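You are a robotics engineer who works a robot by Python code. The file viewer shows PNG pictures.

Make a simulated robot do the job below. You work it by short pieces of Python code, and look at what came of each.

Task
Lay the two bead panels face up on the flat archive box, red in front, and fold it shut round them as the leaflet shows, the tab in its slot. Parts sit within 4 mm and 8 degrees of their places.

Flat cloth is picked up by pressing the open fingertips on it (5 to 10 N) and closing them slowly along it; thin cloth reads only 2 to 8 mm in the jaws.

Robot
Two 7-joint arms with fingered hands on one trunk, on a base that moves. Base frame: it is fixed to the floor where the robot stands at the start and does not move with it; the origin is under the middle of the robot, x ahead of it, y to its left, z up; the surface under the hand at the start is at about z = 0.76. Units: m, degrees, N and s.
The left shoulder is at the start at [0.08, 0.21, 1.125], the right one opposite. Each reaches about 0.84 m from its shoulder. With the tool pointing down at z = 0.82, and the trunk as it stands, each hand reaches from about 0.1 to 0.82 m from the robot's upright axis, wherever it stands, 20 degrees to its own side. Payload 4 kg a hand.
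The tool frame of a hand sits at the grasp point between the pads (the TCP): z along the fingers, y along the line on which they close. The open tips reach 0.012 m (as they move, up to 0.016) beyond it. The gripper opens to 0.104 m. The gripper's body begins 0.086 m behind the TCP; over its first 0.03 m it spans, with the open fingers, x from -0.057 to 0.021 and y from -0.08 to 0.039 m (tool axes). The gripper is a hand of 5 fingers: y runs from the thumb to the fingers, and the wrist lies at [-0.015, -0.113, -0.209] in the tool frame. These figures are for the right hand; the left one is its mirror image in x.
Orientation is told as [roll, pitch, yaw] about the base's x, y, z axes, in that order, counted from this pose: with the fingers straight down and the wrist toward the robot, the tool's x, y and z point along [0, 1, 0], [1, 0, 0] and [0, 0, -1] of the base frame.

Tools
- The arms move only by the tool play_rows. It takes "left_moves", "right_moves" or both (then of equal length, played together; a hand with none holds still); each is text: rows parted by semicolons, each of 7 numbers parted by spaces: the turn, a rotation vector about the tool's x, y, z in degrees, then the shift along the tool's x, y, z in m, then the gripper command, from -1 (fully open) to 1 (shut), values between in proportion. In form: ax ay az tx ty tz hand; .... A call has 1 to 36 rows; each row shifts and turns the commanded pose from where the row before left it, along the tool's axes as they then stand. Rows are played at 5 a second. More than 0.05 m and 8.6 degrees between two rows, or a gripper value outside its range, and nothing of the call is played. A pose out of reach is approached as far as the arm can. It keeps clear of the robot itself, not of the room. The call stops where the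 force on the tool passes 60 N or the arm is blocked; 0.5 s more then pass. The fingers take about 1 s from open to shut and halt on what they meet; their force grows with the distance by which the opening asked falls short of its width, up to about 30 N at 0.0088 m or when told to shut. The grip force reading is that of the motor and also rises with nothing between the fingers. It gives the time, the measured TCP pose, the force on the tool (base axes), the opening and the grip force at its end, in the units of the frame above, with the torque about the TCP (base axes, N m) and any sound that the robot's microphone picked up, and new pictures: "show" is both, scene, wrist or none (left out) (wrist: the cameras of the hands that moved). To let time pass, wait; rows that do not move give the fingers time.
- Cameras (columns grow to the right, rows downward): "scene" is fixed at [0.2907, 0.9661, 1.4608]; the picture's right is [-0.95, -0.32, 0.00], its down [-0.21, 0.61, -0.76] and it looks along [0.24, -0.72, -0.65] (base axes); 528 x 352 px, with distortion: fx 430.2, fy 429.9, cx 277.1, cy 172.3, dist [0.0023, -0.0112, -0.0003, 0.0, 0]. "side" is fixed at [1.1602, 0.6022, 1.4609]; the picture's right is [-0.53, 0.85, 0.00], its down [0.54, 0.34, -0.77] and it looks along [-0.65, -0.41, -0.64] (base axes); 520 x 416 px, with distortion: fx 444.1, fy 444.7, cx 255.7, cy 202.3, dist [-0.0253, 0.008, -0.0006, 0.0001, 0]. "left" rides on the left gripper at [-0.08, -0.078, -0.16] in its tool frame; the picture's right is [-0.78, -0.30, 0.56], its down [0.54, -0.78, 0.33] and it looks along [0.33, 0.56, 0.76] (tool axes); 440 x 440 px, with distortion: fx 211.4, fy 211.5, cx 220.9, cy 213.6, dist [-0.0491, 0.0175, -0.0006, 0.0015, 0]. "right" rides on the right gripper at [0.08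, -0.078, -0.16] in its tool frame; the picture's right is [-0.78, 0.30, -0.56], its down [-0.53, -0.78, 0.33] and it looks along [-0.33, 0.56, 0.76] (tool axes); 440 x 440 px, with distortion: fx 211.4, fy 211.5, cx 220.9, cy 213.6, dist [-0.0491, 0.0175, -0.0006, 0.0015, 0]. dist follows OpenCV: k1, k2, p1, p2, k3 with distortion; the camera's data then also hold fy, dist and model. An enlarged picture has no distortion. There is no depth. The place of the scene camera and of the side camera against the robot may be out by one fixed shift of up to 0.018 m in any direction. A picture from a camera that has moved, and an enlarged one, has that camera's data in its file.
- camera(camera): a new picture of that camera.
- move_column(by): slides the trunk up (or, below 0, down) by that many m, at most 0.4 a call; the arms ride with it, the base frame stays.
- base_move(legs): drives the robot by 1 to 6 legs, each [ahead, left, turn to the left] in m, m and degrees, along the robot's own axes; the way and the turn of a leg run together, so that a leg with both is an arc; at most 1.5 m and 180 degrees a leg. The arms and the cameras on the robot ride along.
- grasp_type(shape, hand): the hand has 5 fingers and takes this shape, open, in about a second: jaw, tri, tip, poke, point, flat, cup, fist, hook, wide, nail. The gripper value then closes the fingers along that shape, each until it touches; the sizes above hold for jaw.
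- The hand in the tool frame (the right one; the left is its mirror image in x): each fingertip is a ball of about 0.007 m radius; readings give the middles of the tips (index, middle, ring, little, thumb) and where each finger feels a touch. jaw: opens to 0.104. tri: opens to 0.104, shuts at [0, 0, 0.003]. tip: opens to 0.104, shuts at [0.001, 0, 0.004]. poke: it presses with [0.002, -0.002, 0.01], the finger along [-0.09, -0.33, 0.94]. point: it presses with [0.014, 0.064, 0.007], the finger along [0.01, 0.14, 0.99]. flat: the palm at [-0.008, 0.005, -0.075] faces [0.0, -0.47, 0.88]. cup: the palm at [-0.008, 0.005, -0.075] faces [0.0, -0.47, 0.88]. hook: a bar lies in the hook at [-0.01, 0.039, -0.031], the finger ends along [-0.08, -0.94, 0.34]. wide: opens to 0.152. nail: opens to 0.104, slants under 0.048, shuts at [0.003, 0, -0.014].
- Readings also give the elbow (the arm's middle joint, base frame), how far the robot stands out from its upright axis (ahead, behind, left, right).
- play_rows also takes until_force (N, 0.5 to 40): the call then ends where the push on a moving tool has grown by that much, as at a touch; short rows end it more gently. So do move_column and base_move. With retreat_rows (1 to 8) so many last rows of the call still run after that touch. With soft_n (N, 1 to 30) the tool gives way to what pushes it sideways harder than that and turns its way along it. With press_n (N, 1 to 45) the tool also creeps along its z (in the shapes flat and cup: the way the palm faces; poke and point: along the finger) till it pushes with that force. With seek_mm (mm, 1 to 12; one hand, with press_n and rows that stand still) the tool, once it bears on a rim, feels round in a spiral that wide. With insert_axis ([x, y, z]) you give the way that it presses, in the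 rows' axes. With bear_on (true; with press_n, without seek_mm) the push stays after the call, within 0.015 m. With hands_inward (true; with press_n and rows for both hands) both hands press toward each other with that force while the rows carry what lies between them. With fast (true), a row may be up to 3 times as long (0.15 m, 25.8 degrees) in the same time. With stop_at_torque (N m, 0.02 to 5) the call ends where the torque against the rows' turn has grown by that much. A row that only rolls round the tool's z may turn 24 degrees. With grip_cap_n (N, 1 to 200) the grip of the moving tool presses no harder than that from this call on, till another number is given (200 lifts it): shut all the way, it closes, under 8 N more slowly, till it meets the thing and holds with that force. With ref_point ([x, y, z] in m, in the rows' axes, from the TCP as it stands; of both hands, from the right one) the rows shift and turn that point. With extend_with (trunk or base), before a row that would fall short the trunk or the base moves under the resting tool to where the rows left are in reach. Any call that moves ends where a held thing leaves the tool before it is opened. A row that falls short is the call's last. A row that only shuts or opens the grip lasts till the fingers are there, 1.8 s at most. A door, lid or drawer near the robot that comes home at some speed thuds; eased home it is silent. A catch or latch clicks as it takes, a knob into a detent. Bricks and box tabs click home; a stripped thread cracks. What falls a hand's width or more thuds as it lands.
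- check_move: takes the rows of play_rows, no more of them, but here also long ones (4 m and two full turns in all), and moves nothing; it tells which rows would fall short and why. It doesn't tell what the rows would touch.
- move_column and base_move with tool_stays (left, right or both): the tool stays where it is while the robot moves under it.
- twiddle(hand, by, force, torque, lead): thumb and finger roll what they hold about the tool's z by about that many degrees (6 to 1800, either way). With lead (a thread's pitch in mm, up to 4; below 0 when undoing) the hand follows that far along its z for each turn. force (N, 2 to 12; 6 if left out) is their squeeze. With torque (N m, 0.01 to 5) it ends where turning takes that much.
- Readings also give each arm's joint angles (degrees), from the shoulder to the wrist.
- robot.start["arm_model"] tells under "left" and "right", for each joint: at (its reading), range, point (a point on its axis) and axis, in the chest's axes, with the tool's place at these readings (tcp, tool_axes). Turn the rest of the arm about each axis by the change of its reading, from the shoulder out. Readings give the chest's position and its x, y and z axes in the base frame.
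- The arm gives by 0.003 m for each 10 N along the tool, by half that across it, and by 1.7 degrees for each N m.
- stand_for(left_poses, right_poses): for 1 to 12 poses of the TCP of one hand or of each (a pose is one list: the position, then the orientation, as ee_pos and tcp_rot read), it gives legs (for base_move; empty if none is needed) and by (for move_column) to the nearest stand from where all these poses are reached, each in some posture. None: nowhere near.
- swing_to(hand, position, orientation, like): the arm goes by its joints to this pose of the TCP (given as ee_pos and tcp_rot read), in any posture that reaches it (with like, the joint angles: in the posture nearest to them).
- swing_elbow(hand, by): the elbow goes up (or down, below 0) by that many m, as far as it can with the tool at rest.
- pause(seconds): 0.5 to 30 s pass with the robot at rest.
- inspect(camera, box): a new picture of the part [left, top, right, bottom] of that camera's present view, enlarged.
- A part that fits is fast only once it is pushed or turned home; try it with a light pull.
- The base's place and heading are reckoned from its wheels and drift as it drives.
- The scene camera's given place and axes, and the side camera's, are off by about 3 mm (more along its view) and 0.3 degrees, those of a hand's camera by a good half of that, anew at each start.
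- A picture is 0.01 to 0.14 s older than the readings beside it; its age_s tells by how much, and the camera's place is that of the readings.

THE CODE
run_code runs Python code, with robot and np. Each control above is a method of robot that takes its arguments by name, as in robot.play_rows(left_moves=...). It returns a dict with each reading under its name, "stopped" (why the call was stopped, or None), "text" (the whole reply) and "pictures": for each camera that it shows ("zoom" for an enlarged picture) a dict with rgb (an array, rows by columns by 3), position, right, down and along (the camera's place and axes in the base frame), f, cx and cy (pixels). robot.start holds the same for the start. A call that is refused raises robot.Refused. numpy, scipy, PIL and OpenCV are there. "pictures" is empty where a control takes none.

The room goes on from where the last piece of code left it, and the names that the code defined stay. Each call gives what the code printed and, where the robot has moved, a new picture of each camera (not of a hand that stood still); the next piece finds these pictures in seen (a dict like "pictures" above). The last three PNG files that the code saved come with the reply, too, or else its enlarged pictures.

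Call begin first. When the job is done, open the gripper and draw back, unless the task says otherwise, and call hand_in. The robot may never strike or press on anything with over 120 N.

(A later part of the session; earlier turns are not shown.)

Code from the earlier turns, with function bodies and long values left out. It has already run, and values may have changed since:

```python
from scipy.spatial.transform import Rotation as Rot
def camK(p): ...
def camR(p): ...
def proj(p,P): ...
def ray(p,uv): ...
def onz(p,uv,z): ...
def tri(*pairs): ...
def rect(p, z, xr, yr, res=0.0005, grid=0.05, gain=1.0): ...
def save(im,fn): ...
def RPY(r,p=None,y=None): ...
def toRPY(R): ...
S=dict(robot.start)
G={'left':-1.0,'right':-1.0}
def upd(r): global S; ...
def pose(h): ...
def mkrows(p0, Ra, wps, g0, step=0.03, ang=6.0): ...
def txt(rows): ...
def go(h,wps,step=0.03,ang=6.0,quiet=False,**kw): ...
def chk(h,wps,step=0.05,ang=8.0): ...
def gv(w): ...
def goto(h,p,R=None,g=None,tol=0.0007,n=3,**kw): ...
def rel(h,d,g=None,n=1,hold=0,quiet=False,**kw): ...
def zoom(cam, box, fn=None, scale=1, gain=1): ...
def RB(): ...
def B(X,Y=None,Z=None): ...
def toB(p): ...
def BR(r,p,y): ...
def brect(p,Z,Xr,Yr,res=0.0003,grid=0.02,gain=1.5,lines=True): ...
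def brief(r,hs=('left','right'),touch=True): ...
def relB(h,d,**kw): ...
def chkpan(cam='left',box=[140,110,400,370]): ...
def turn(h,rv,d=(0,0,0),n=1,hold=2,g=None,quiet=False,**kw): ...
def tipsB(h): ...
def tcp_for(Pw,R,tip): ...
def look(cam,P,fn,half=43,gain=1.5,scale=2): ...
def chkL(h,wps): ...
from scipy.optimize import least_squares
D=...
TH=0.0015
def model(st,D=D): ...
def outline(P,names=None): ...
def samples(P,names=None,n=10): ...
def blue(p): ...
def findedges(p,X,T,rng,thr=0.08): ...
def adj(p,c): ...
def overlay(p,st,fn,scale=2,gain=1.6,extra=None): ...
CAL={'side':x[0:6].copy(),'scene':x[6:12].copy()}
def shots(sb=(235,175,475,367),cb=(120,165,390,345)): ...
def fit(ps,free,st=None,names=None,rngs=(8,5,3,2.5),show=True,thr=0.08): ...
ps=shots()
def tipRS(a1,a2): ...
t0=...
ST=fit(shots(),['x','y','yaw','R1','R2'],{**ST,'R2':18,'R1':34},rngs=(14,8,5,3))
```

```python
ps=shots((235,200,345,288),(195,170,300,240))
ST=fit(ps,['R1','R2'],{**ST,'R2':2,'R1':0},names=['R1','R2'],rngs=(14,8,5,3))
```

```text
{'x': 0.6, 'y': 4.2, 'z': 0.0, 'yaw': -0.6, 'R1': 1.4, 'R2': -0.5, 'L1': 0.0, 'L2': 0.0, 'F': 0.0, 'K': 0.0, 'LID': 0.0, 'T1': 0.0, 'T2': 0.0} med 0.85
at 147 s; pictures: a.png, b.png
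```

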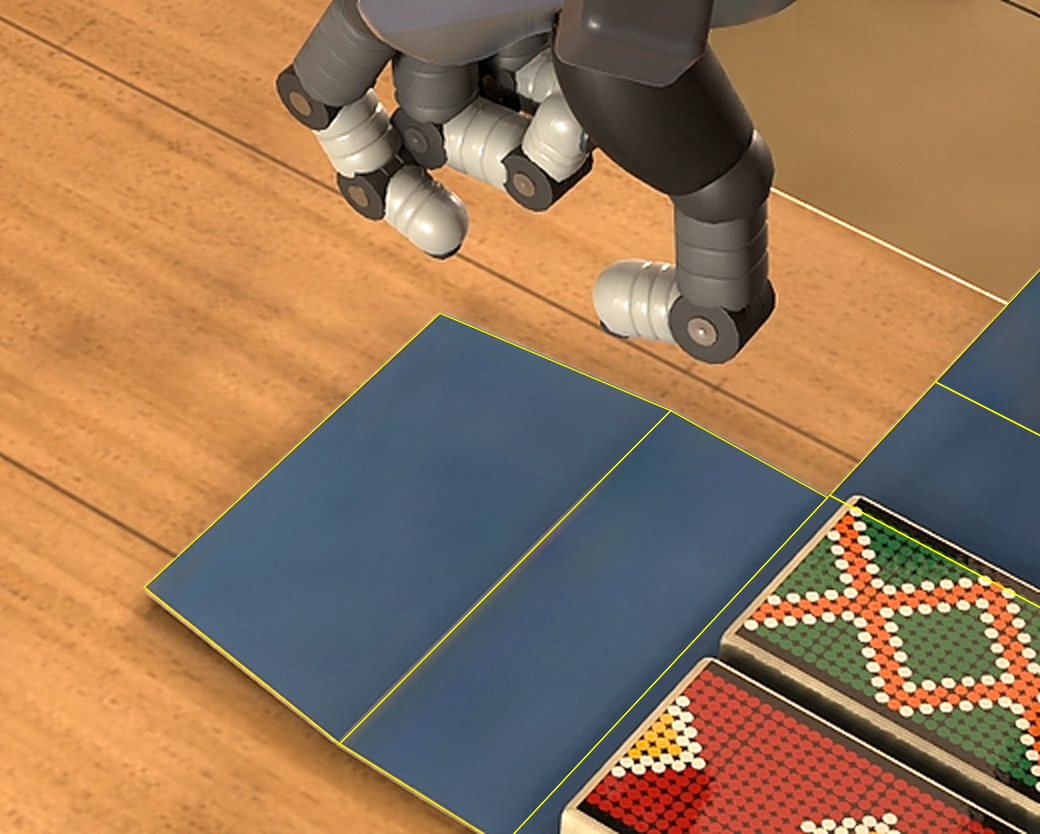

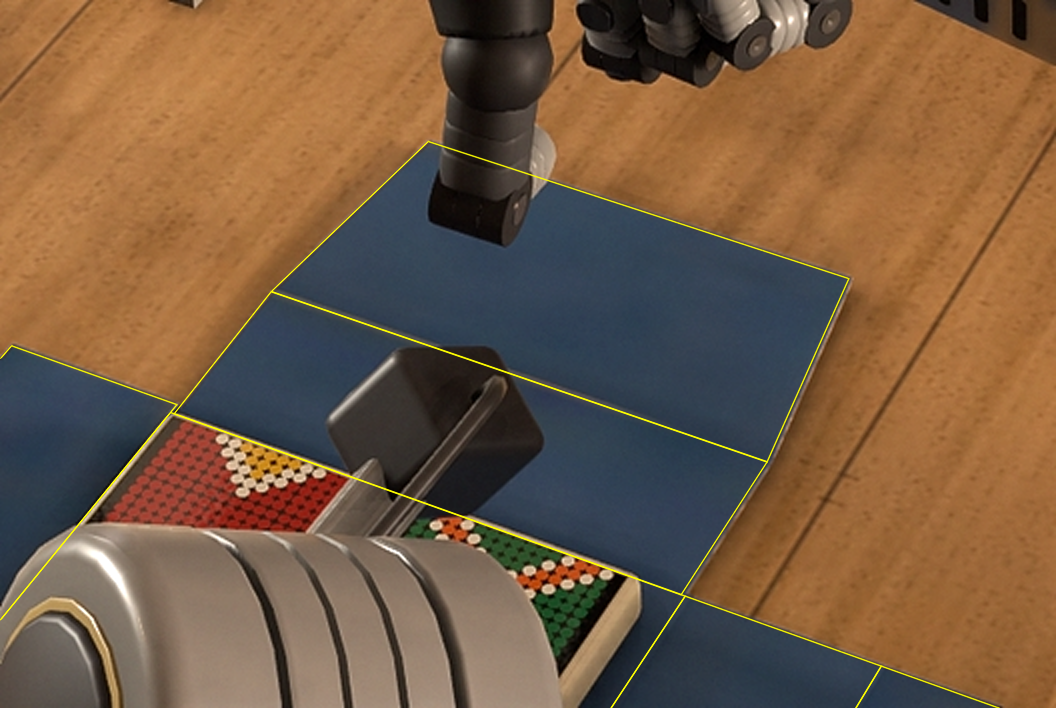

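```python
def shape(h,s,g=None):
    upd(robot.grasp_type(shape=s,hand=h)); G[h]=-1
    if g is not None: rel(h,[0,0,0],g=g,hold=1,quiet=True)
BALL={'right':np.array([0.0026,0.0005,0.0032]),'left':np.array([-0.0026,0.0005,0.0032])}
NAIL={'right':np.array([0.002,0.0056,0.0113]),'left':np.array([-0.002,0.0056,0.0113])}
relB('left',[0,0,0.04],n=4,quiet=True); shape('left','poke',1)
relB('right',[0,-0.03,0.01],n=2,quiet=True); shape('right','poke',1)
print(S['left_fingertips'][0],S['right_fingertips'][0])
Rh=BR(0,-20,-20)
go('left',[(tcp_for(B(-0.015,0.125,0.04),Rh,BALL['left']),Rh,None),(tcp_for(B(-0.015,0.125,0.016),Rh,BALL['left']),Rh,None)])
relB('left',[0,0,-0.012],n=6,until_force=2)
relB('left',[0,0,0],n=1,hold=7,press_n=10,bear_on=True)
Rs=BR(0,22,-90)
go('right',[(tcp_for(B(-0.015,-0.200,0.05),Rs,NAIL['right']),Rs,None),(tcp_for(B(-0.015,-0.198,0.008),Rs,NAIL['right']),Rs,None)])
relB('right',[0,0,-0.012],n=12,until_force=1.5)
relB('right',[0,0,0],hold=3)
print(tipsB('right').round(1), S.get('right_touch'),S['right_fingertips'][0])
look('side',B(-0.013,-0.195,0.015),'a.png',half=30,gain=1.6)
```

```text
[-0.004, -0.0107, -0.0017] [0.0026, -0.0001, 0.0029]
t=155.7 stop=
 left B=[-15.1, 127.5, 18.1] rot=[0.1, -19.8, -19.8] F=[-0.38, -0.24, 0.0] w=0.0000 g=0.1 elb=[0.23, 0.87, 0.93]
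t=157.5 stop=stopped in row 6 (left hand): the force on the tool changed by as much as was asked; the commanded pose now li
 left B=[-15.8, 129.0, 11.6] rot=[0.2, -19.7, -19.8] F=[-0.94, -0.6, 0.0] w=0.0000 g=0.0 elb=[0.22, 0.87, 0.92]
  stopped in row 6 (left hand): the force on the tool changed by as much as was asked; the commanded pose now lies on the row's line, as far along as the tool got
t=159.6 stop=
 left B=[-16.6, 127.7, 10.8] rot=[-0.2, -20.1, -19.8] F=[-1.6, 0.33, 9.87] w=0.0000 g=0.1 elb=[0.22, 0.87, 0.93]
   touch(B) [[-18.5, 121.3, 0.5], None, None, None, None]
  left_still pressing with: 10
t=161.1 stop=
 right B=[-16.7, -195.5, 20.4] rot=[0.2, 21.9, -90.2] F=[-0.33, -0.74, -0.8] w=0.0000 g=0.1 elb=[0.28, 0.41, 0.96]
  left_still pressing with: 10
t=164.1 stop=stopped in row 12 (right hand): the force on the tool changed by as much as was asked; the commanded pose now 
 right B=[-18.4, -197.9, 10.6] rot=[0.2, 21.9, -90.2] F=[0.61, -0.04, 0.6] w=0.0000 g=0.0 elb=[0.28, 0.41, 0.96]
  left_still pressing with: 10
  stopped in row 12 (right hand): the force on the tool changed by as much as was asked; the commanded pose now lies on the row's line, as far along as the tool got
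t=165.5 stop=
 right B=[-17.2, -199.0, 11.5] rot=[0.3, 21.9, -90.1] F=[0.03, 0.03, 1.21] w=0.0000 g=0.0 elb=[0.28, 0.41, 0.96]
   touch(B) [[-12.6, -197.8, 0.1], None, None, None, None]
  left_still pressing with: 10
[[ -15.5 -198.1    9.2]
 [ -26.5 -212.8   56.4]
 [ -42.7 -212.8   65.8]
 [ -55.5 -213.7   71.2]
 [ -11.4 -212.3   50.6]] [[0.0045, 0.0032, 0.011], None, None, None, None] [0.0017, 0.0001, 0.0025]
at 165 s; pictures: scene, right, left, side, a.png
```

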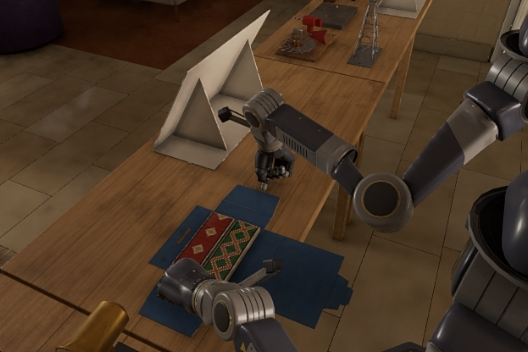

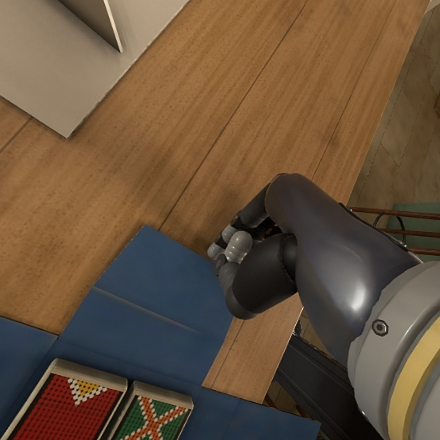

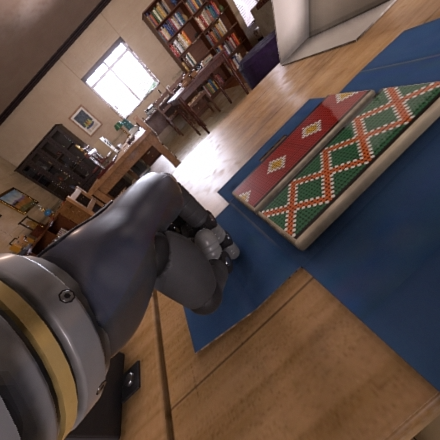

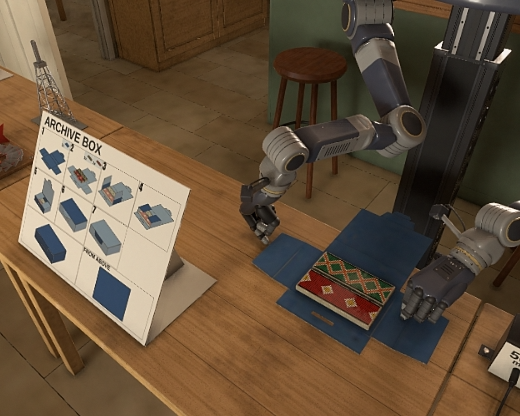

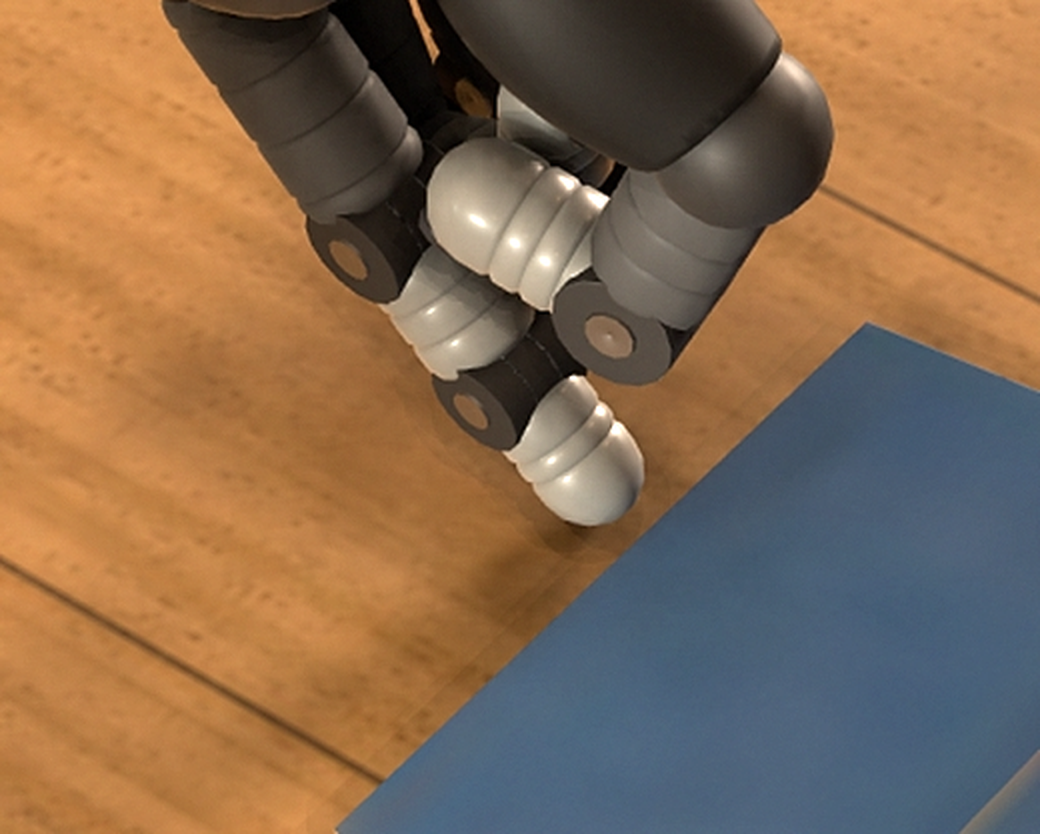

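```python
NAIL['right']=np.array([0.002,0.0032,0.011])
def Fb(h): return np.array(S.get(h+'_mean force',S[h+'_wrist_force']))@RB()
def upd(r):
    global S
    S={k:v for k,v in r.items() if k!='pictures'} if 'left_ee_pos' in r else S
    return r
def nailB(h): p,R=pose(h); return toB(p+R@NAIL[h])*1000
relB('right',[0,0.006,0],n=4,hold=2,press_n=1.5)
for i in range(5):
    r=relB('right',[0,0.002,0],n=2,hold=3,press_n=1.5)
    print(nailB('right').round(1))
    if Fb('right')[1]<-3.5: break
look('side',B(-0.013,-0.195,0.015),'a.png',half=30,gain=1.6)
```

```text
t=167.2 stop=
 right B=[-17.3, -192.2, 12.1] rot=[0.3, 21.9, -90.1] F=[0.12, -0.97, 1.89] w=0.0000 g=0.1 elb=[0.28, 0.41, 0.96]
   touch(B) [[-12.4, -191.5, 0.6], None, None, None, None]
  left_still pressing with: 10
t=168.7 stop=
 right B=[-18.4, -190.8, 12.7] rot=[0.3, 21.9, -90.1] F=[-0.24, 0.13, 0.34] w=0.0000 g=0.1 elb=[0.28, 0.41, 0.96]
  left_still pressing with: 10
[ -16.4 -189.7    1.3]
t=170.2 stop=
 right B=[-17.8, -188.9, 11.6] rot=[0.2, 21.9, -90.0] F=[0.03, -1.81, 1.39] w=0.0000 g=0.1 elb=[0.28, 0.41, 0.96]
   touch(B) [[-18.8, -188.1, 2.2], None, None, None, None]
  left_still pressing with: 10
[ -15.8 -187.7    0.2]
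t=171.4 stop=
 right B=[-16.3, -187.5, 13.4] rot=[0.3, 21.8, -90.1] F=[0.24, -2.5, 0.92] w=0.0000 g=0.0 elb=[0.28, 0.41, 0.96]
   touch(B) [[-17.9, -187.3, 3.3], None, None, None, None]
  left_still pressing with: 10
[ -14.2 -186.4    2. ]
t=172.7 stop=
 right B=[-17.2, -187.8, 13.7] rot=[0.3, 21.7, -89.9] F=[-0.14, -3.8, 0.36] w=0.0000 g=0.1 elb=[0.28, 0.41, 0.96]
   touch(B) [[-19.9, -188.1, 3.8], None, None, None, None]
  left_still pressing with: 10
[ -15.2 -186.7    2.3]
at 173 s; pictures: scene, right, side, a.png
```

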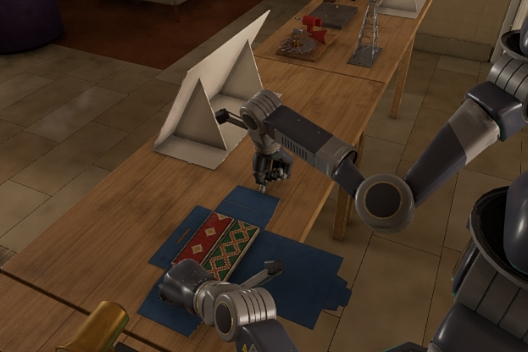

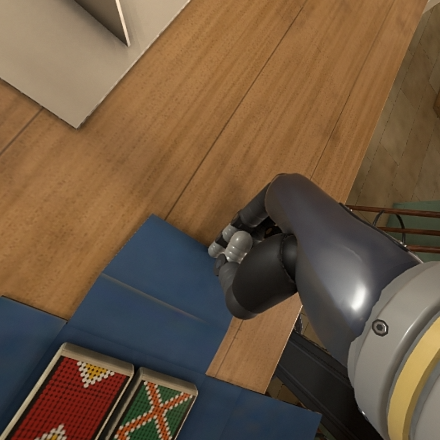

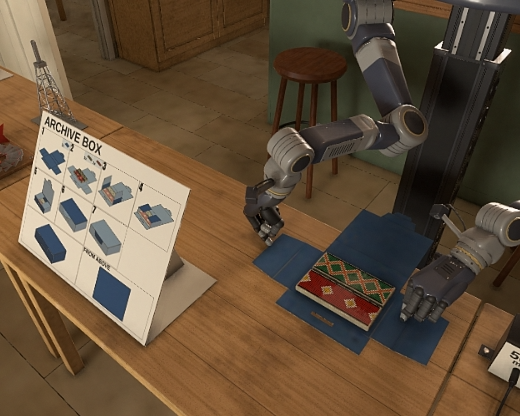

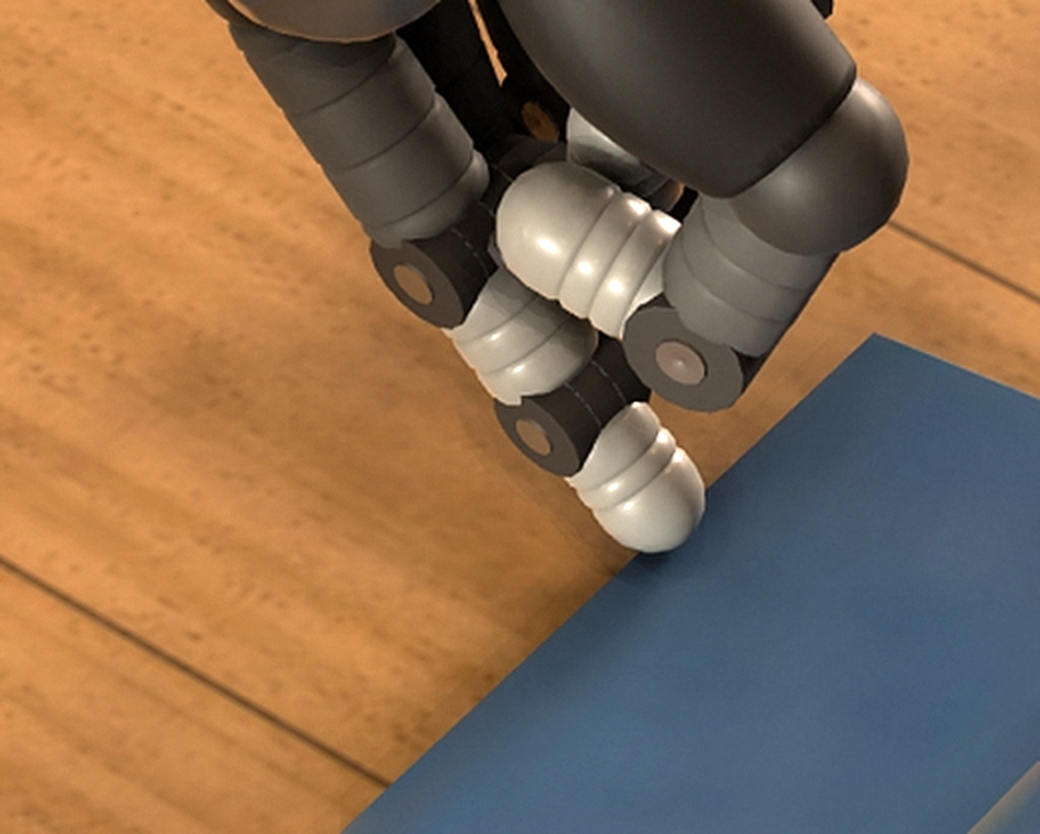

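```python
def movept(h,pt,dB,rvB=(0,0,0),n=3,hold=2,g=None,quiet=True,**kw):
    # shift the tool point pt by dB (box axes) while turning about it by rvB (deg)
    p,R=pose(h); P0=p+R@pt; wps=[]
    for i in range(1,n+1):
        Ri=Rot.from_rotvec(RB()@np.radians(rvB)*i/n).as_matrix()@R
        wps.append((P0+RB()@np.array(dB,float)*i/n-Ri@pt,Ri,g,1))
    rows=mkrows(p,R,wps,G[h]); rows+=[[0]*6+[rows[-1][6]]]*hold
    r=upd(robot.play_rows(**{h+'_moves':txt(rows)},**kw)); G[h]=rows[-1][6]
    if not quiet or r['stopped']: brief(r,(h,))
    return r
def hookarc(h,inw,th0,ths,Rad,Ft=4.0,rot0=15,rotk=0.9,gainF=0.0004):
    inw=np.array(inw,float); ax=np.cross([0,0,1.],inw); up=np.array([0,0,1.]); th=th0
    for t1 in ths:
        a0,a1=np.radians(th),np.radians(t1); F=Fb(h)
        rad=-inw*np.cos(a0)+up*np.sin(a0); Fr=F@rad
        d=Rad*((-inw*np.cos(a1)+up*np.sin(a1))-rad)-rad*np.clip((Ft-Fr)*gainF,-0.001,0.0015)
        rot=rotk*(max(t1,rot0)-max(th,rot0))
        r=movept(h,NAIL[h],d,ax*rot,n=max(3,int(abs(rot)/3)+1),hold=3); th=t1
        F=Fb(h); rad=-inw*np.cos(a1)+up*np.sin(a1); tan=inw*np.sin(a1)+up*np.cos(a1)
        print(t1,nailB(h).round(1),'Fr %.2f Ft %.2f Fx %.2f'%(F@rad,-F@tan,F@ax),toRPY(RB().T@pose(h)[1]).round(1))
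        if r['stopped'] or np.linalg.norm(F)<0.6 or np.linalg.norm(F)>9: break
    return th
th=hookarc('right',[0,1,0],2,[10,18,26,34],0.061)
ST=fit(shots(),['x','y','yaw','R1','R2'],{**ST,'R2':th-4,'R1':3},rngs=(14,8,5,3))
```

```text
10 [ -14.6 -186.7   10.1] Fr 3.74 Ft 0.72 Fx 0.18 [  0.1  21.9 -90.3]
18 [ -15.1 -184.3   20. ] Fr 5.60 Ft 0.84 Fx 0.42 [  0.1  19.1 -90. ]
26 [ -15.6 -181.7   27. ] Fr 4.80 Ft 1.13 Fx -0.12 [  0.1  12.  -89.9]
34 [ -15.1 -179.    36.3] Fr 5.54 Ft 1.66 Fx 0.46 [  0.1   4.9 -90.3]
{'x': -1.8, 'y': 6.2, 'z': 0.0, 'yaw': -0.3, 'R1': 10.8, 'R2': 14.7, 'L1': 0.0, 'L2': 0.0, 'F': 0.0, 'K': 0.0, 'LID': 0.0, 'T1': 0.0, 'T2': 0.0} med 0.38
at 178 s; pictures: scene, right, side, a.png, b.png
```

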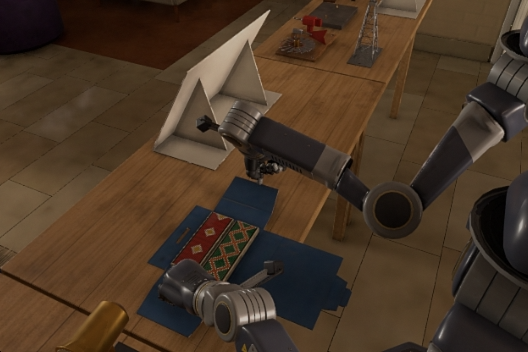

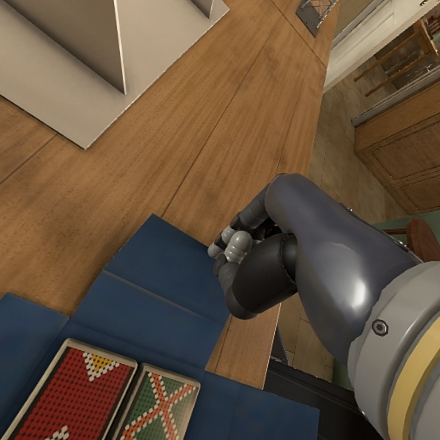

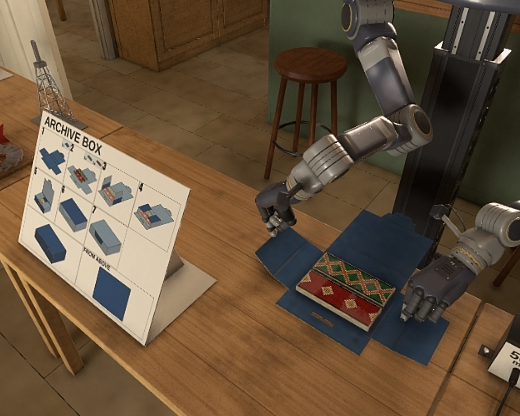

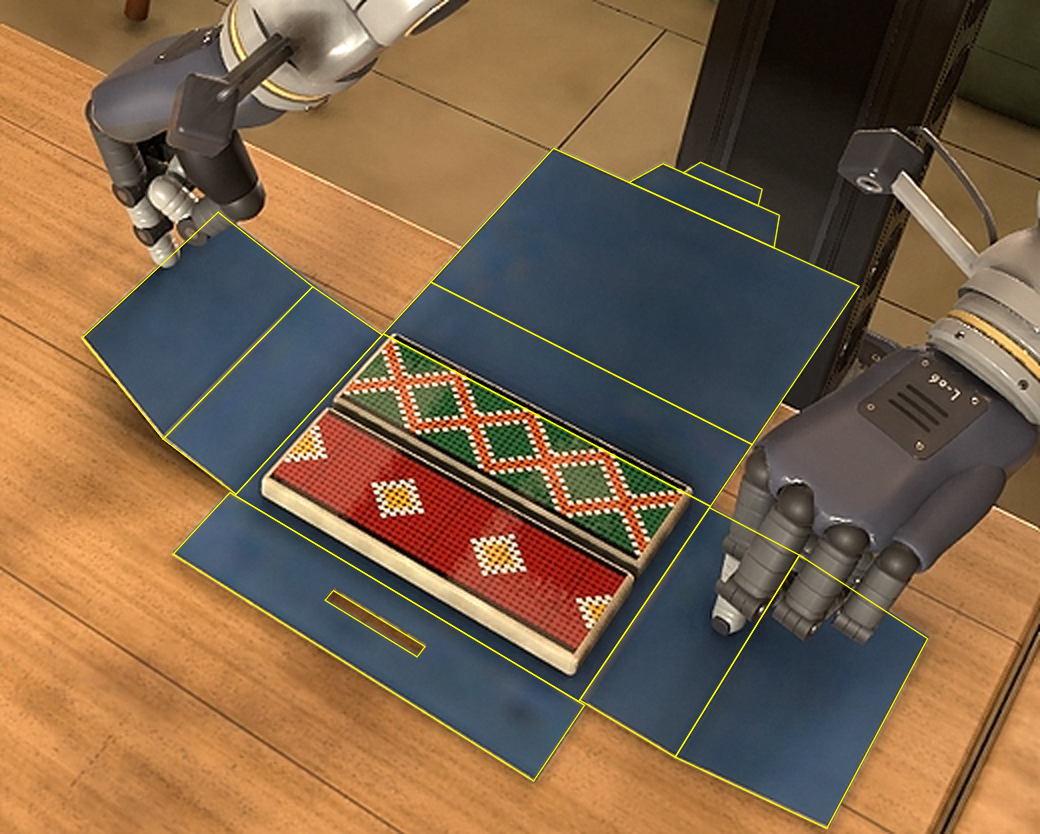

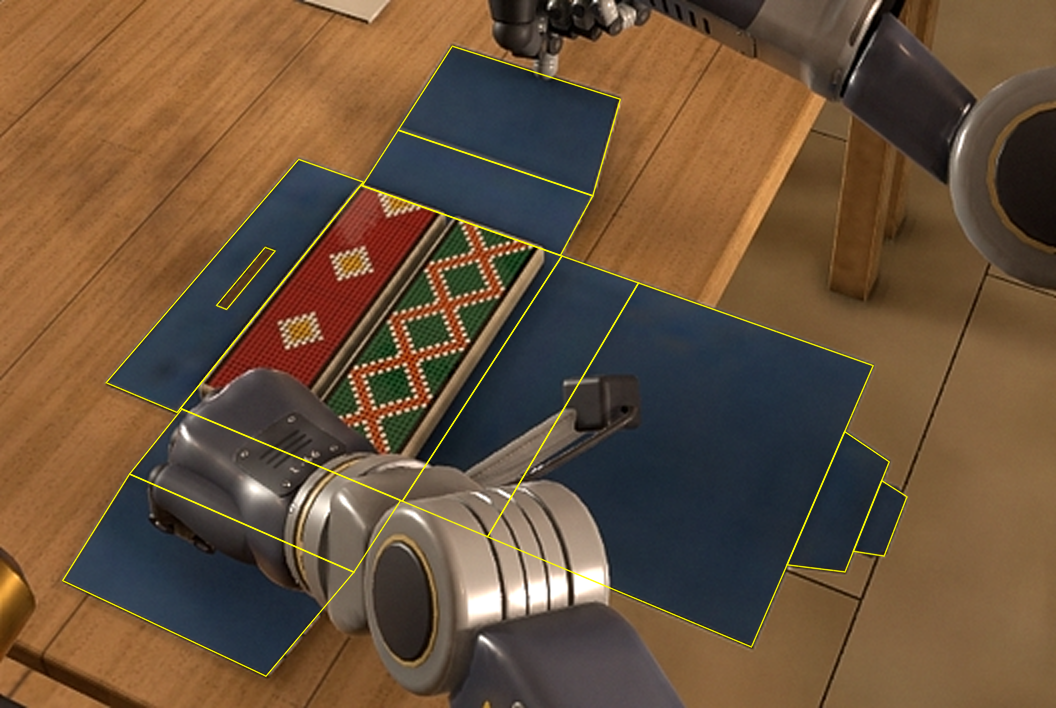

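```python
def hookpath(h,inw,cur,seq,rotk=0.6):
    inw=np.array(inw,float); ax=np.cross([0,0,1.],inw); up=np.array([0,0,1.])
    for nx in seq:
        d=tipRS(*nx)-tipRS(*cur); rot=rotk*(sum(nx)-sum(cur)); cur=nx
        r=movept(h,NAIL[h],-inw*d[0]+up*d[1],ax*rot,n=max(3,int(abs(rot)/3)+1),hold=3)
        a1=np.radians(sum(nx)); F=Fb(h); rad=-inw*np.cos(a1)+up*np.sin(a1); tan=inw*np.sin(a1)+up*np.cos(a1)
        print(nx,nailB(h).round(1),'Fr %.2f Ft %.2f Fx %.2f'%(F@rad,-F@tan,F@ax),toRPY(RB().T@pose(h)[1]).round(1))
        if r['stopped'] or np.linalg.norm(F)<0.5 or np.linalg.norm(F)>9: break
    return cur
cur=hookpath('right',[0,1,0],(10.8,14.7),[(10,24),(9,33),(8,42),(7,51)],0.5)
ST=fit(shots(),['x','y','yaw','R1','R2'],{**ST,'R2':cur[1],'R1':cur[0]},rngs=(14,8,5,3))
```

```text
(10, 24) [ -15.5 -175.    43. ] Fr 6.52 Ft 1.08 Fx -0.43 [  0.3   0.3 -90.3]
(9, 33) [ -15.4 -167.4   47.4] Fr 4.82 Ft 1.30 Fx -0.18 [  0.2  -3.2 -90.2]
(8, 42) [ -14.1 -161.4   52.1] Fr 4.13 Ft 1.55 Fx -0.67 [  0.3  -7.4 -90.2]
(7, 51) [ -15.5 -152.9   57.8] Fr -0.43 Ft -0.01 Fx 0.29 [  0.2 -11.2 -90.1]
{'x': -1.7, 'y': 6.7, 'z': 0.0, 'yaw': -0.4, 'R1': 2.3, 'R2': 15.2, 'L1': 0.0, 'L2': 0.0, 'F': 0.0, 'K': 0.0, 'LID': 0.0, 'T1': 0.0, 'T2': 0.0} med 0.36
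at 184 s; pictures: scene, right, side, a.png, b.png
```

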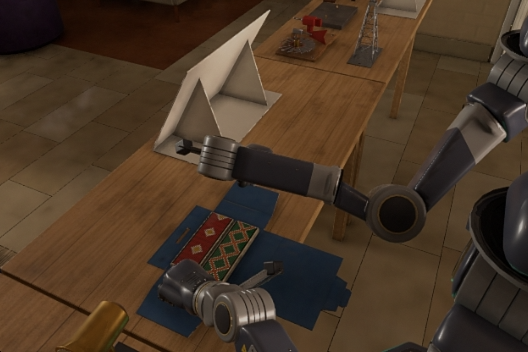

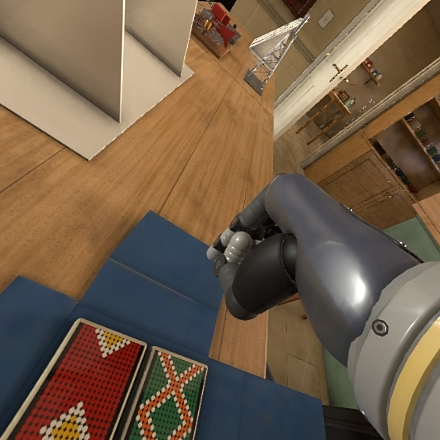

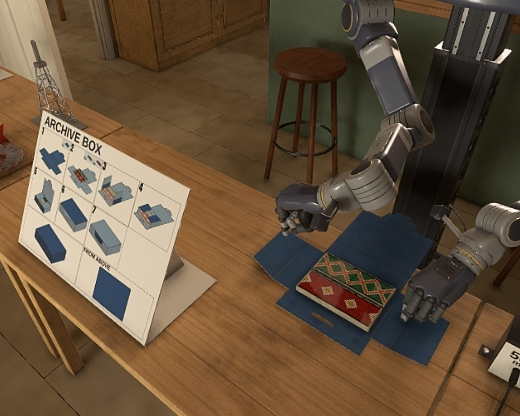

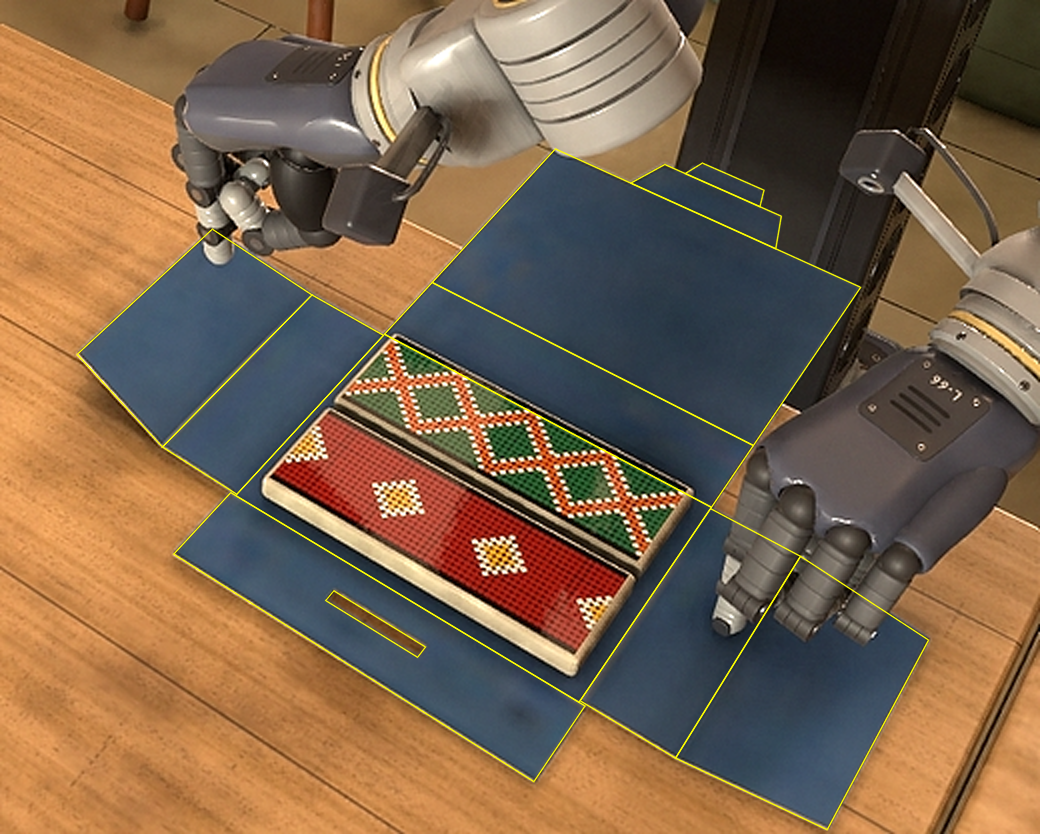

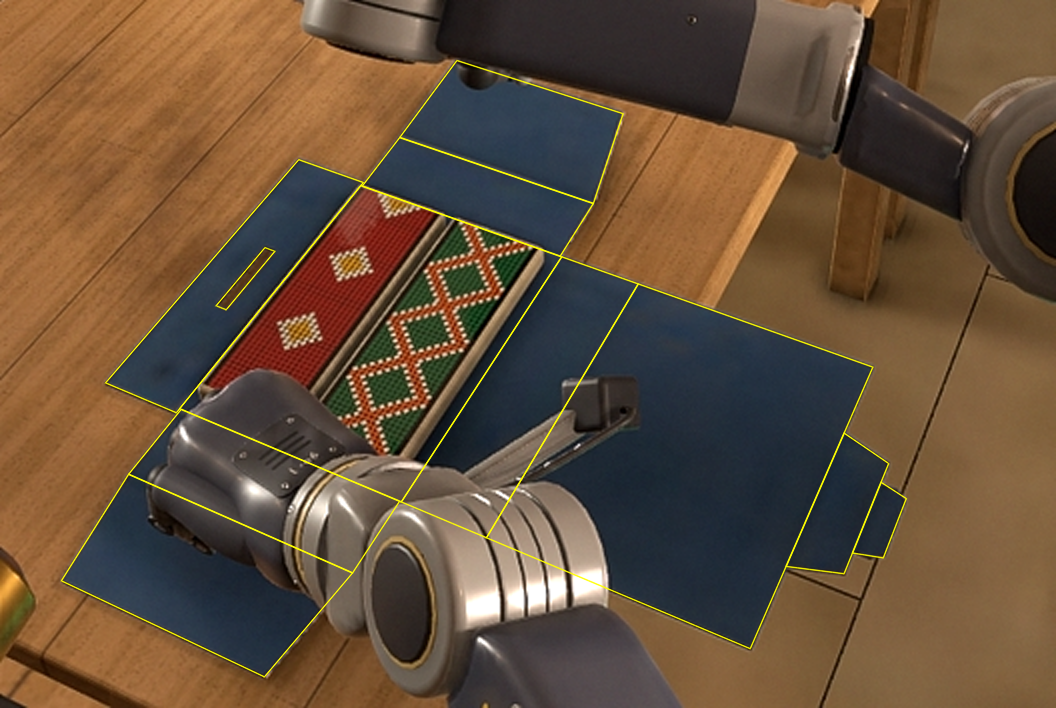

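```python
def sidept(sg,a1,a2,d,off,X=-0.012):
    # point d along the outer flap from its crease, off outside its inner face; sg=-1 right, +1 left
    A1,A=np.radians(a1),np.radians(a1+a2)
    o=D['b']+D['sw']*np.cos(A1)+d*np.cos(A)+off*np.sin(A); z=TH+D['sw']*np.sin(A1)+d*np.sin(A)-off*np.cos(A)
    return bx([X,sg*o,z])
def bx(v): return B(np.array(v,float)@Rot.from_euler('z',ST['yaw'],degrees=True).as_matrix().T+[ST['x'],ST['y'],0])
def ballB(h): p,R=pose(h); return toB(p+R@np.array(S[h+'_fingertips'][0]))*1000
Rs=BR(0,30,-90); bl=BALL['right']
go('right',[(tcp_for(bx([-0.012,-0.210,0.065]),Rs,bl),Rs,None),(tcp_for(bx([-0.012,-0.210,0.0125]),Rs,bl),Rs,None)],step=0.015)
go('right',[(tcp_for(bx([-0.012,-0.186,0.012]),Rs,bl),Rs,None)],step=0.004); print(ballB('right'))
look('side',B(-0.013,-0.185,0.015),'a.png',half=30,gain=1.6)
```

```text
t=187.0 stop=
 right B=[-16.3, -204.9, 14.0] rot=[-0.3, 29.8, -90.3] F=[0.03, -0.3, 0.2] w=0.0000 g=0.1 elb=[0.3, 0.4, 0.97]
  left_still pressing with: 10
t=188.7 stop=
 right B=[-20.0, -182.9, 15.6] rot=[0.2, 29.9, -89.5] F=[0.58, 0.26, -0.2] w=0.0000 g=0.1 elb=[0.29, 0.41, 0.97]
  left_still pressing with: 10
[ -17.55418093 -181.29338551   12.91989893]
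at 189 s; pictures: scene, right, side, a.png
```

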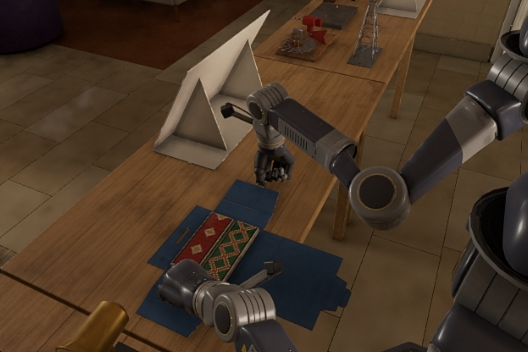

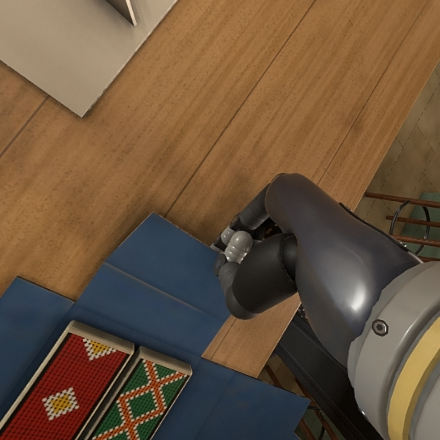

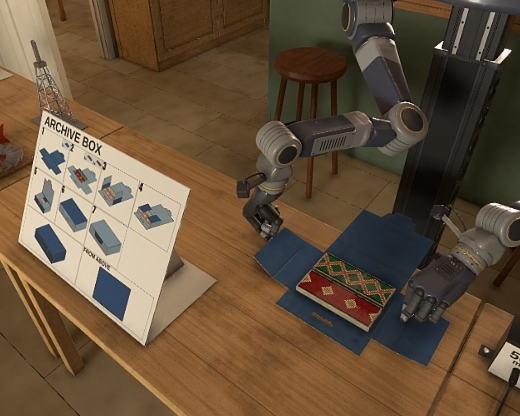

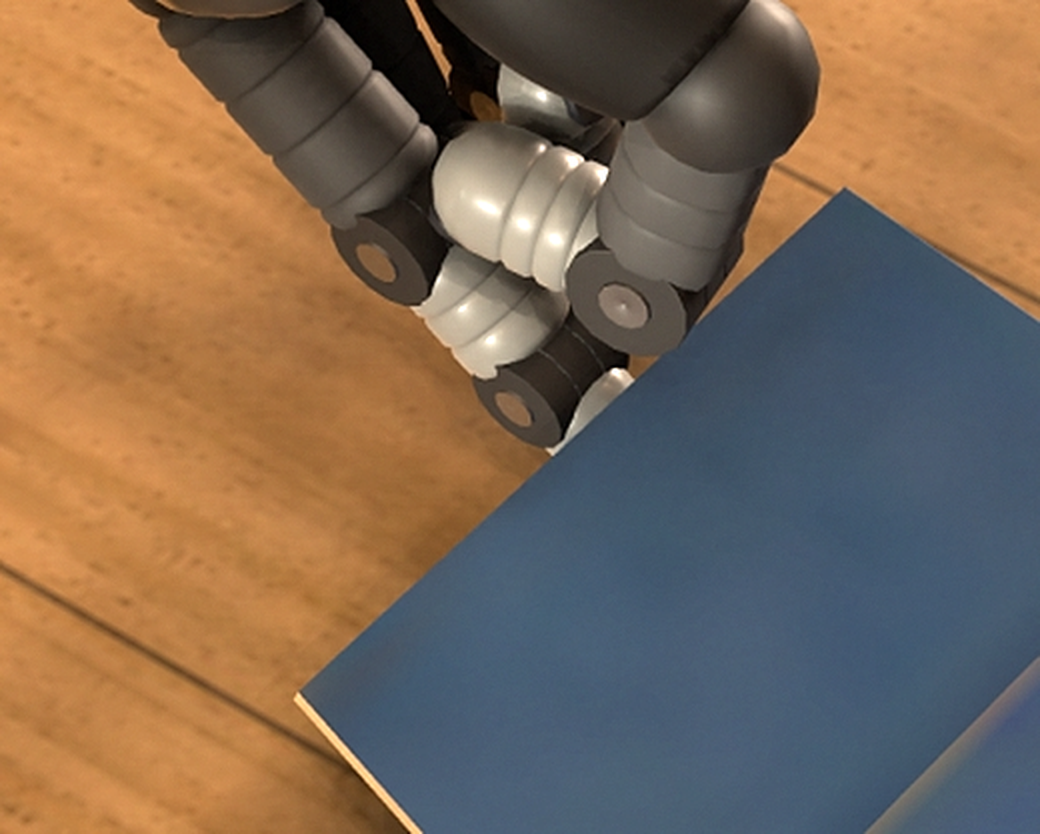

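```python
def ballpath(h,pts,R=None,hold=3,step=0.006,quiet=False,**kw):
    R=pose(h)[1] if R is None else R
    wps=[(tcp_for(q,R,BALL[h]),R,None) for q in pts]
    p,R_=pose(h); rows=mkrows(p,R_,wps,G[h],step,4); rows+=[[0]*6+[G[h]]]*hold
    for i in range(0,len(rows),36):
        r=upd(robot.play_rows(**{h+'_moves':txt(rows[i:i+36])},**kw))
        if r['stopped']: break
    if not quiet: brief(r,(h,)); print('   ball',ballB(h).round(1))
    return r
ballpath('right',[sidept(-1,a1,a2,0.054,0.0085) for a1,a2 in((10,20),(20,25),(30,29))],Rs)
ST=fit(shots(),['x','y','yaw','R1','R2'],{**ST,'R2':29,'R1':30},rngs=(16,8,5,3),show=False)
ballpath('right',[sidept(-1,a1,a2,0.052,0.0085) for a1,a2 in((38,30),(46,30))],Rs)
ST=fit(shots(),['x','y','yaw','R1','R2'],{**ST,'R2':ST['R2'],'R1':ST['R1']+16},rngs=(16,8,5,3))
```

```text
t=191.9 stop=
 right B=[-14.9, -153.7, 69.1] rot=[0.0, 30.4, -90.1] F=[0.25, -0.92, -0.59] w=0.0000 g=0.0 elb=[0.29, 0.42, 0.99]
   touch(B) [[-12.0, -148.4, 66.4], None, None, None, None]
  left_still pressing with: 10
   ball [ -12.8 -153.7   64. ]
{'x': -1.4, 'y': 6.2, 'z': 0.0, 'yaw': -0.2, 'R1': 35.6, 'R2': 17.9, 'L1': 0.0, 'L2': 0.0, 'F': 0.0, 'K': 0.0, 'LID': 0.0, 'T1': 0.0, 'T2': 0.0} med 0.83
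t=194.0 stop=
 right B=[-17.0, -132.0, 82.8] rot=[0.1, 29.9, -90.1] F=[0.25, -1.0, -0.36] w=0.0000 g=0.1 elb=[0.29, 0.44, 1.0]
   touch(B) [[-14.6, -124.7, 81.9], None, None, None, None]
  left_still pressing with: 10
   ball [ -15.2 -130.1   79.9]
{'x': -1.7, 'y': 6.2, 'z': 0.0, 'yaw': -0.3, 'R1': 50.4, 'R2': 26.1, 'L1': 0.0, 'L2': 0.0, 'F': 0.0, 'K': 0.0, 'LID': 0.0, 'T1': 0.0, 'T2': 0.0} med 0.72
at 194 s; pictures: scene, right, side, a.png, b.png
```

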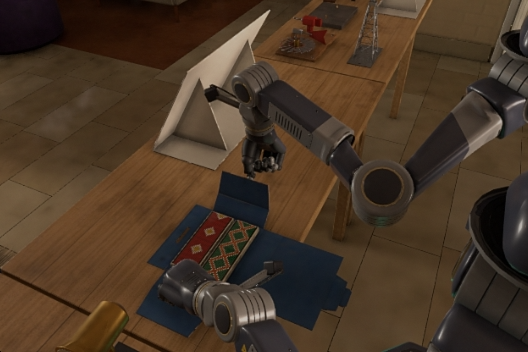

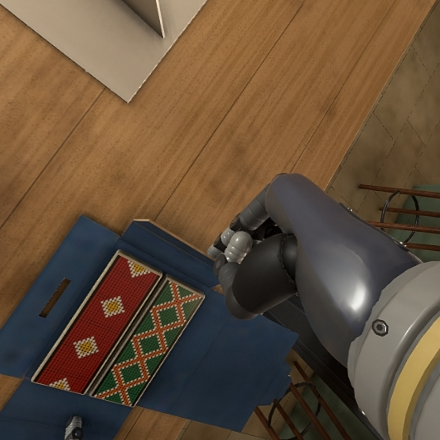

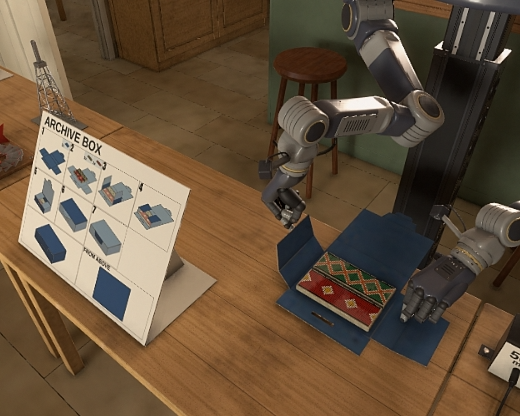

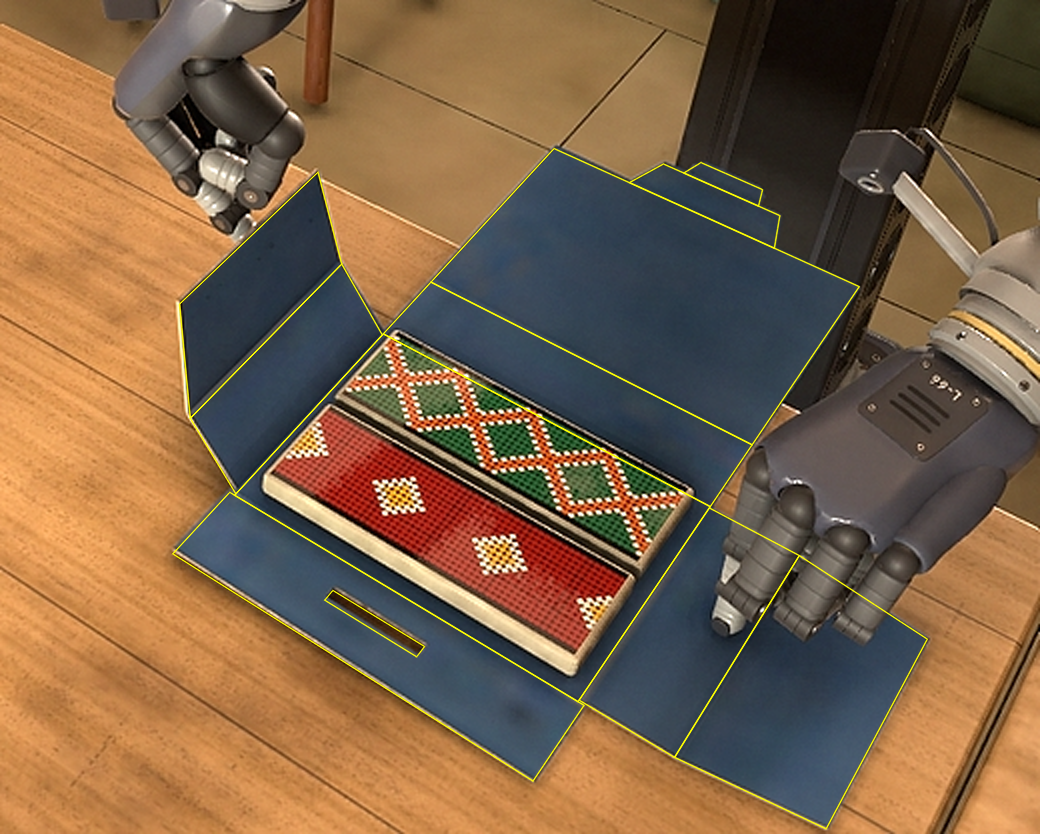

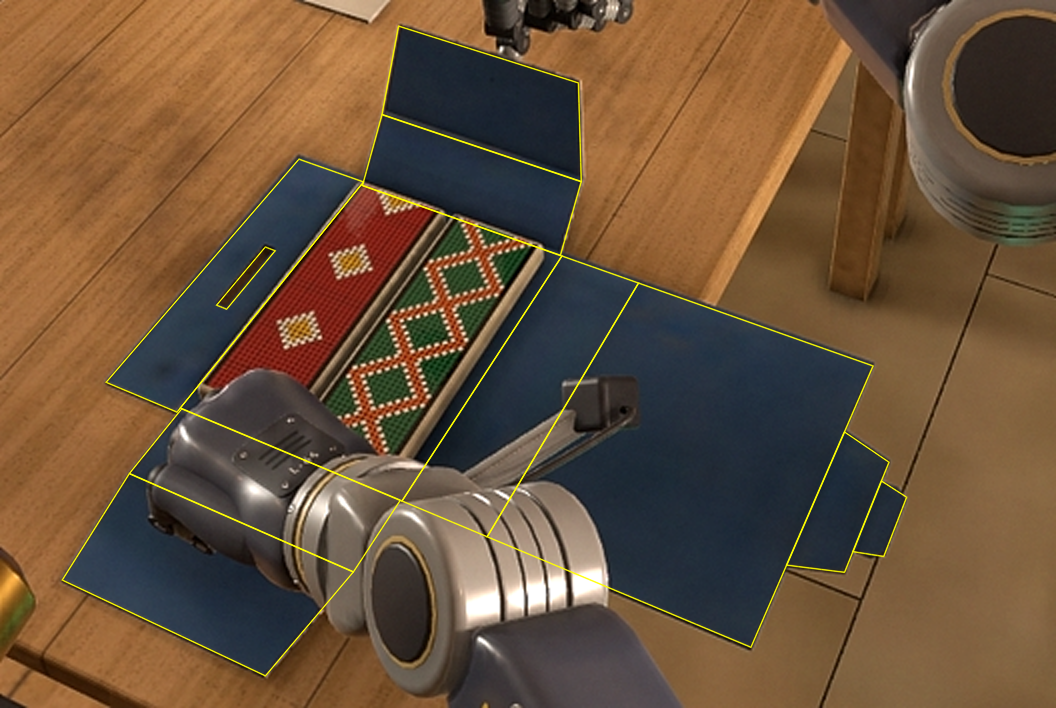

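```python
ballpath('right',[sidept(-1,a1,28,0.050,0.0085) for a1 in(58,68,78,84,90)],Rs)
ST=fit(shots(),['x','y','yaw','R1','R2'],{**ST,'R2':28,'R1':90},rngs=(16,8,5,3),show=False)
STa=dict(ST); overlay(shots()[0],ST,'c.png')
ballpath('right',[sidept(-1,a1,a2,0.050,0.0085) for a1,a2 in((80,24),(70,20),(60,17),(45,15))],Rs)
ST=fit(shots(),['x','y','yaw','R1','R2'],{**ST,'R2':17,'R1':60},rngs=(24,16,8,5,3))
```

```text
t=197.5 stop=
 right B=[-17.7, -69.0, 97.3] rot=[0.0, 29.9, -89.8] F=[0.52, -0.95, 0.18] w=0.0000 g=0.0 elb=[0.28, 0.46, 1.02]
   touch(B) [[-15.8, -62.1, 91.9], None, None, None, None]
  left_still pressing with: 10
   ball [-15.9 -67.1  94.4]
{'x': -1.6, 'y': 6.5, 'z': 0.0, 'yaw': -0.4, 'R1': 91.7, 'R2': 25.4, 'L1': 0.0, 'L2': 0.0, 'F': 0.0, 'K': 0.0, 'LID': 0.0, 'T1': 0.0, 'T2': 0.0} med 0.36
t=201.6 stop=
 right B=[-17.0, -144.2, 73.6] rot=[0.0, 29.9, -89.8] F=[0.03, 0.05, -0.04] w=0.0000 g=0.0 elb=[0.29, 0.43, 1.0]
  left_still pressing with: 10
   ball [ -14.8 -143.7   70.7]
{'x': -1.6, 'y': 6.4, 'z': 0.0, 'yaw': -0.5, 'R1': 54.1, 'R2': 22.4, 'L1': 0.0, 'L2': 0.0, 'F': 0.0, 'K': 0.0, 'LID': 0.0, 'T1': 0.0, 'T2': 0.0} med 0.36
at 202 s; pictures: scene, right, side, c.png, a.png, b.png
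```

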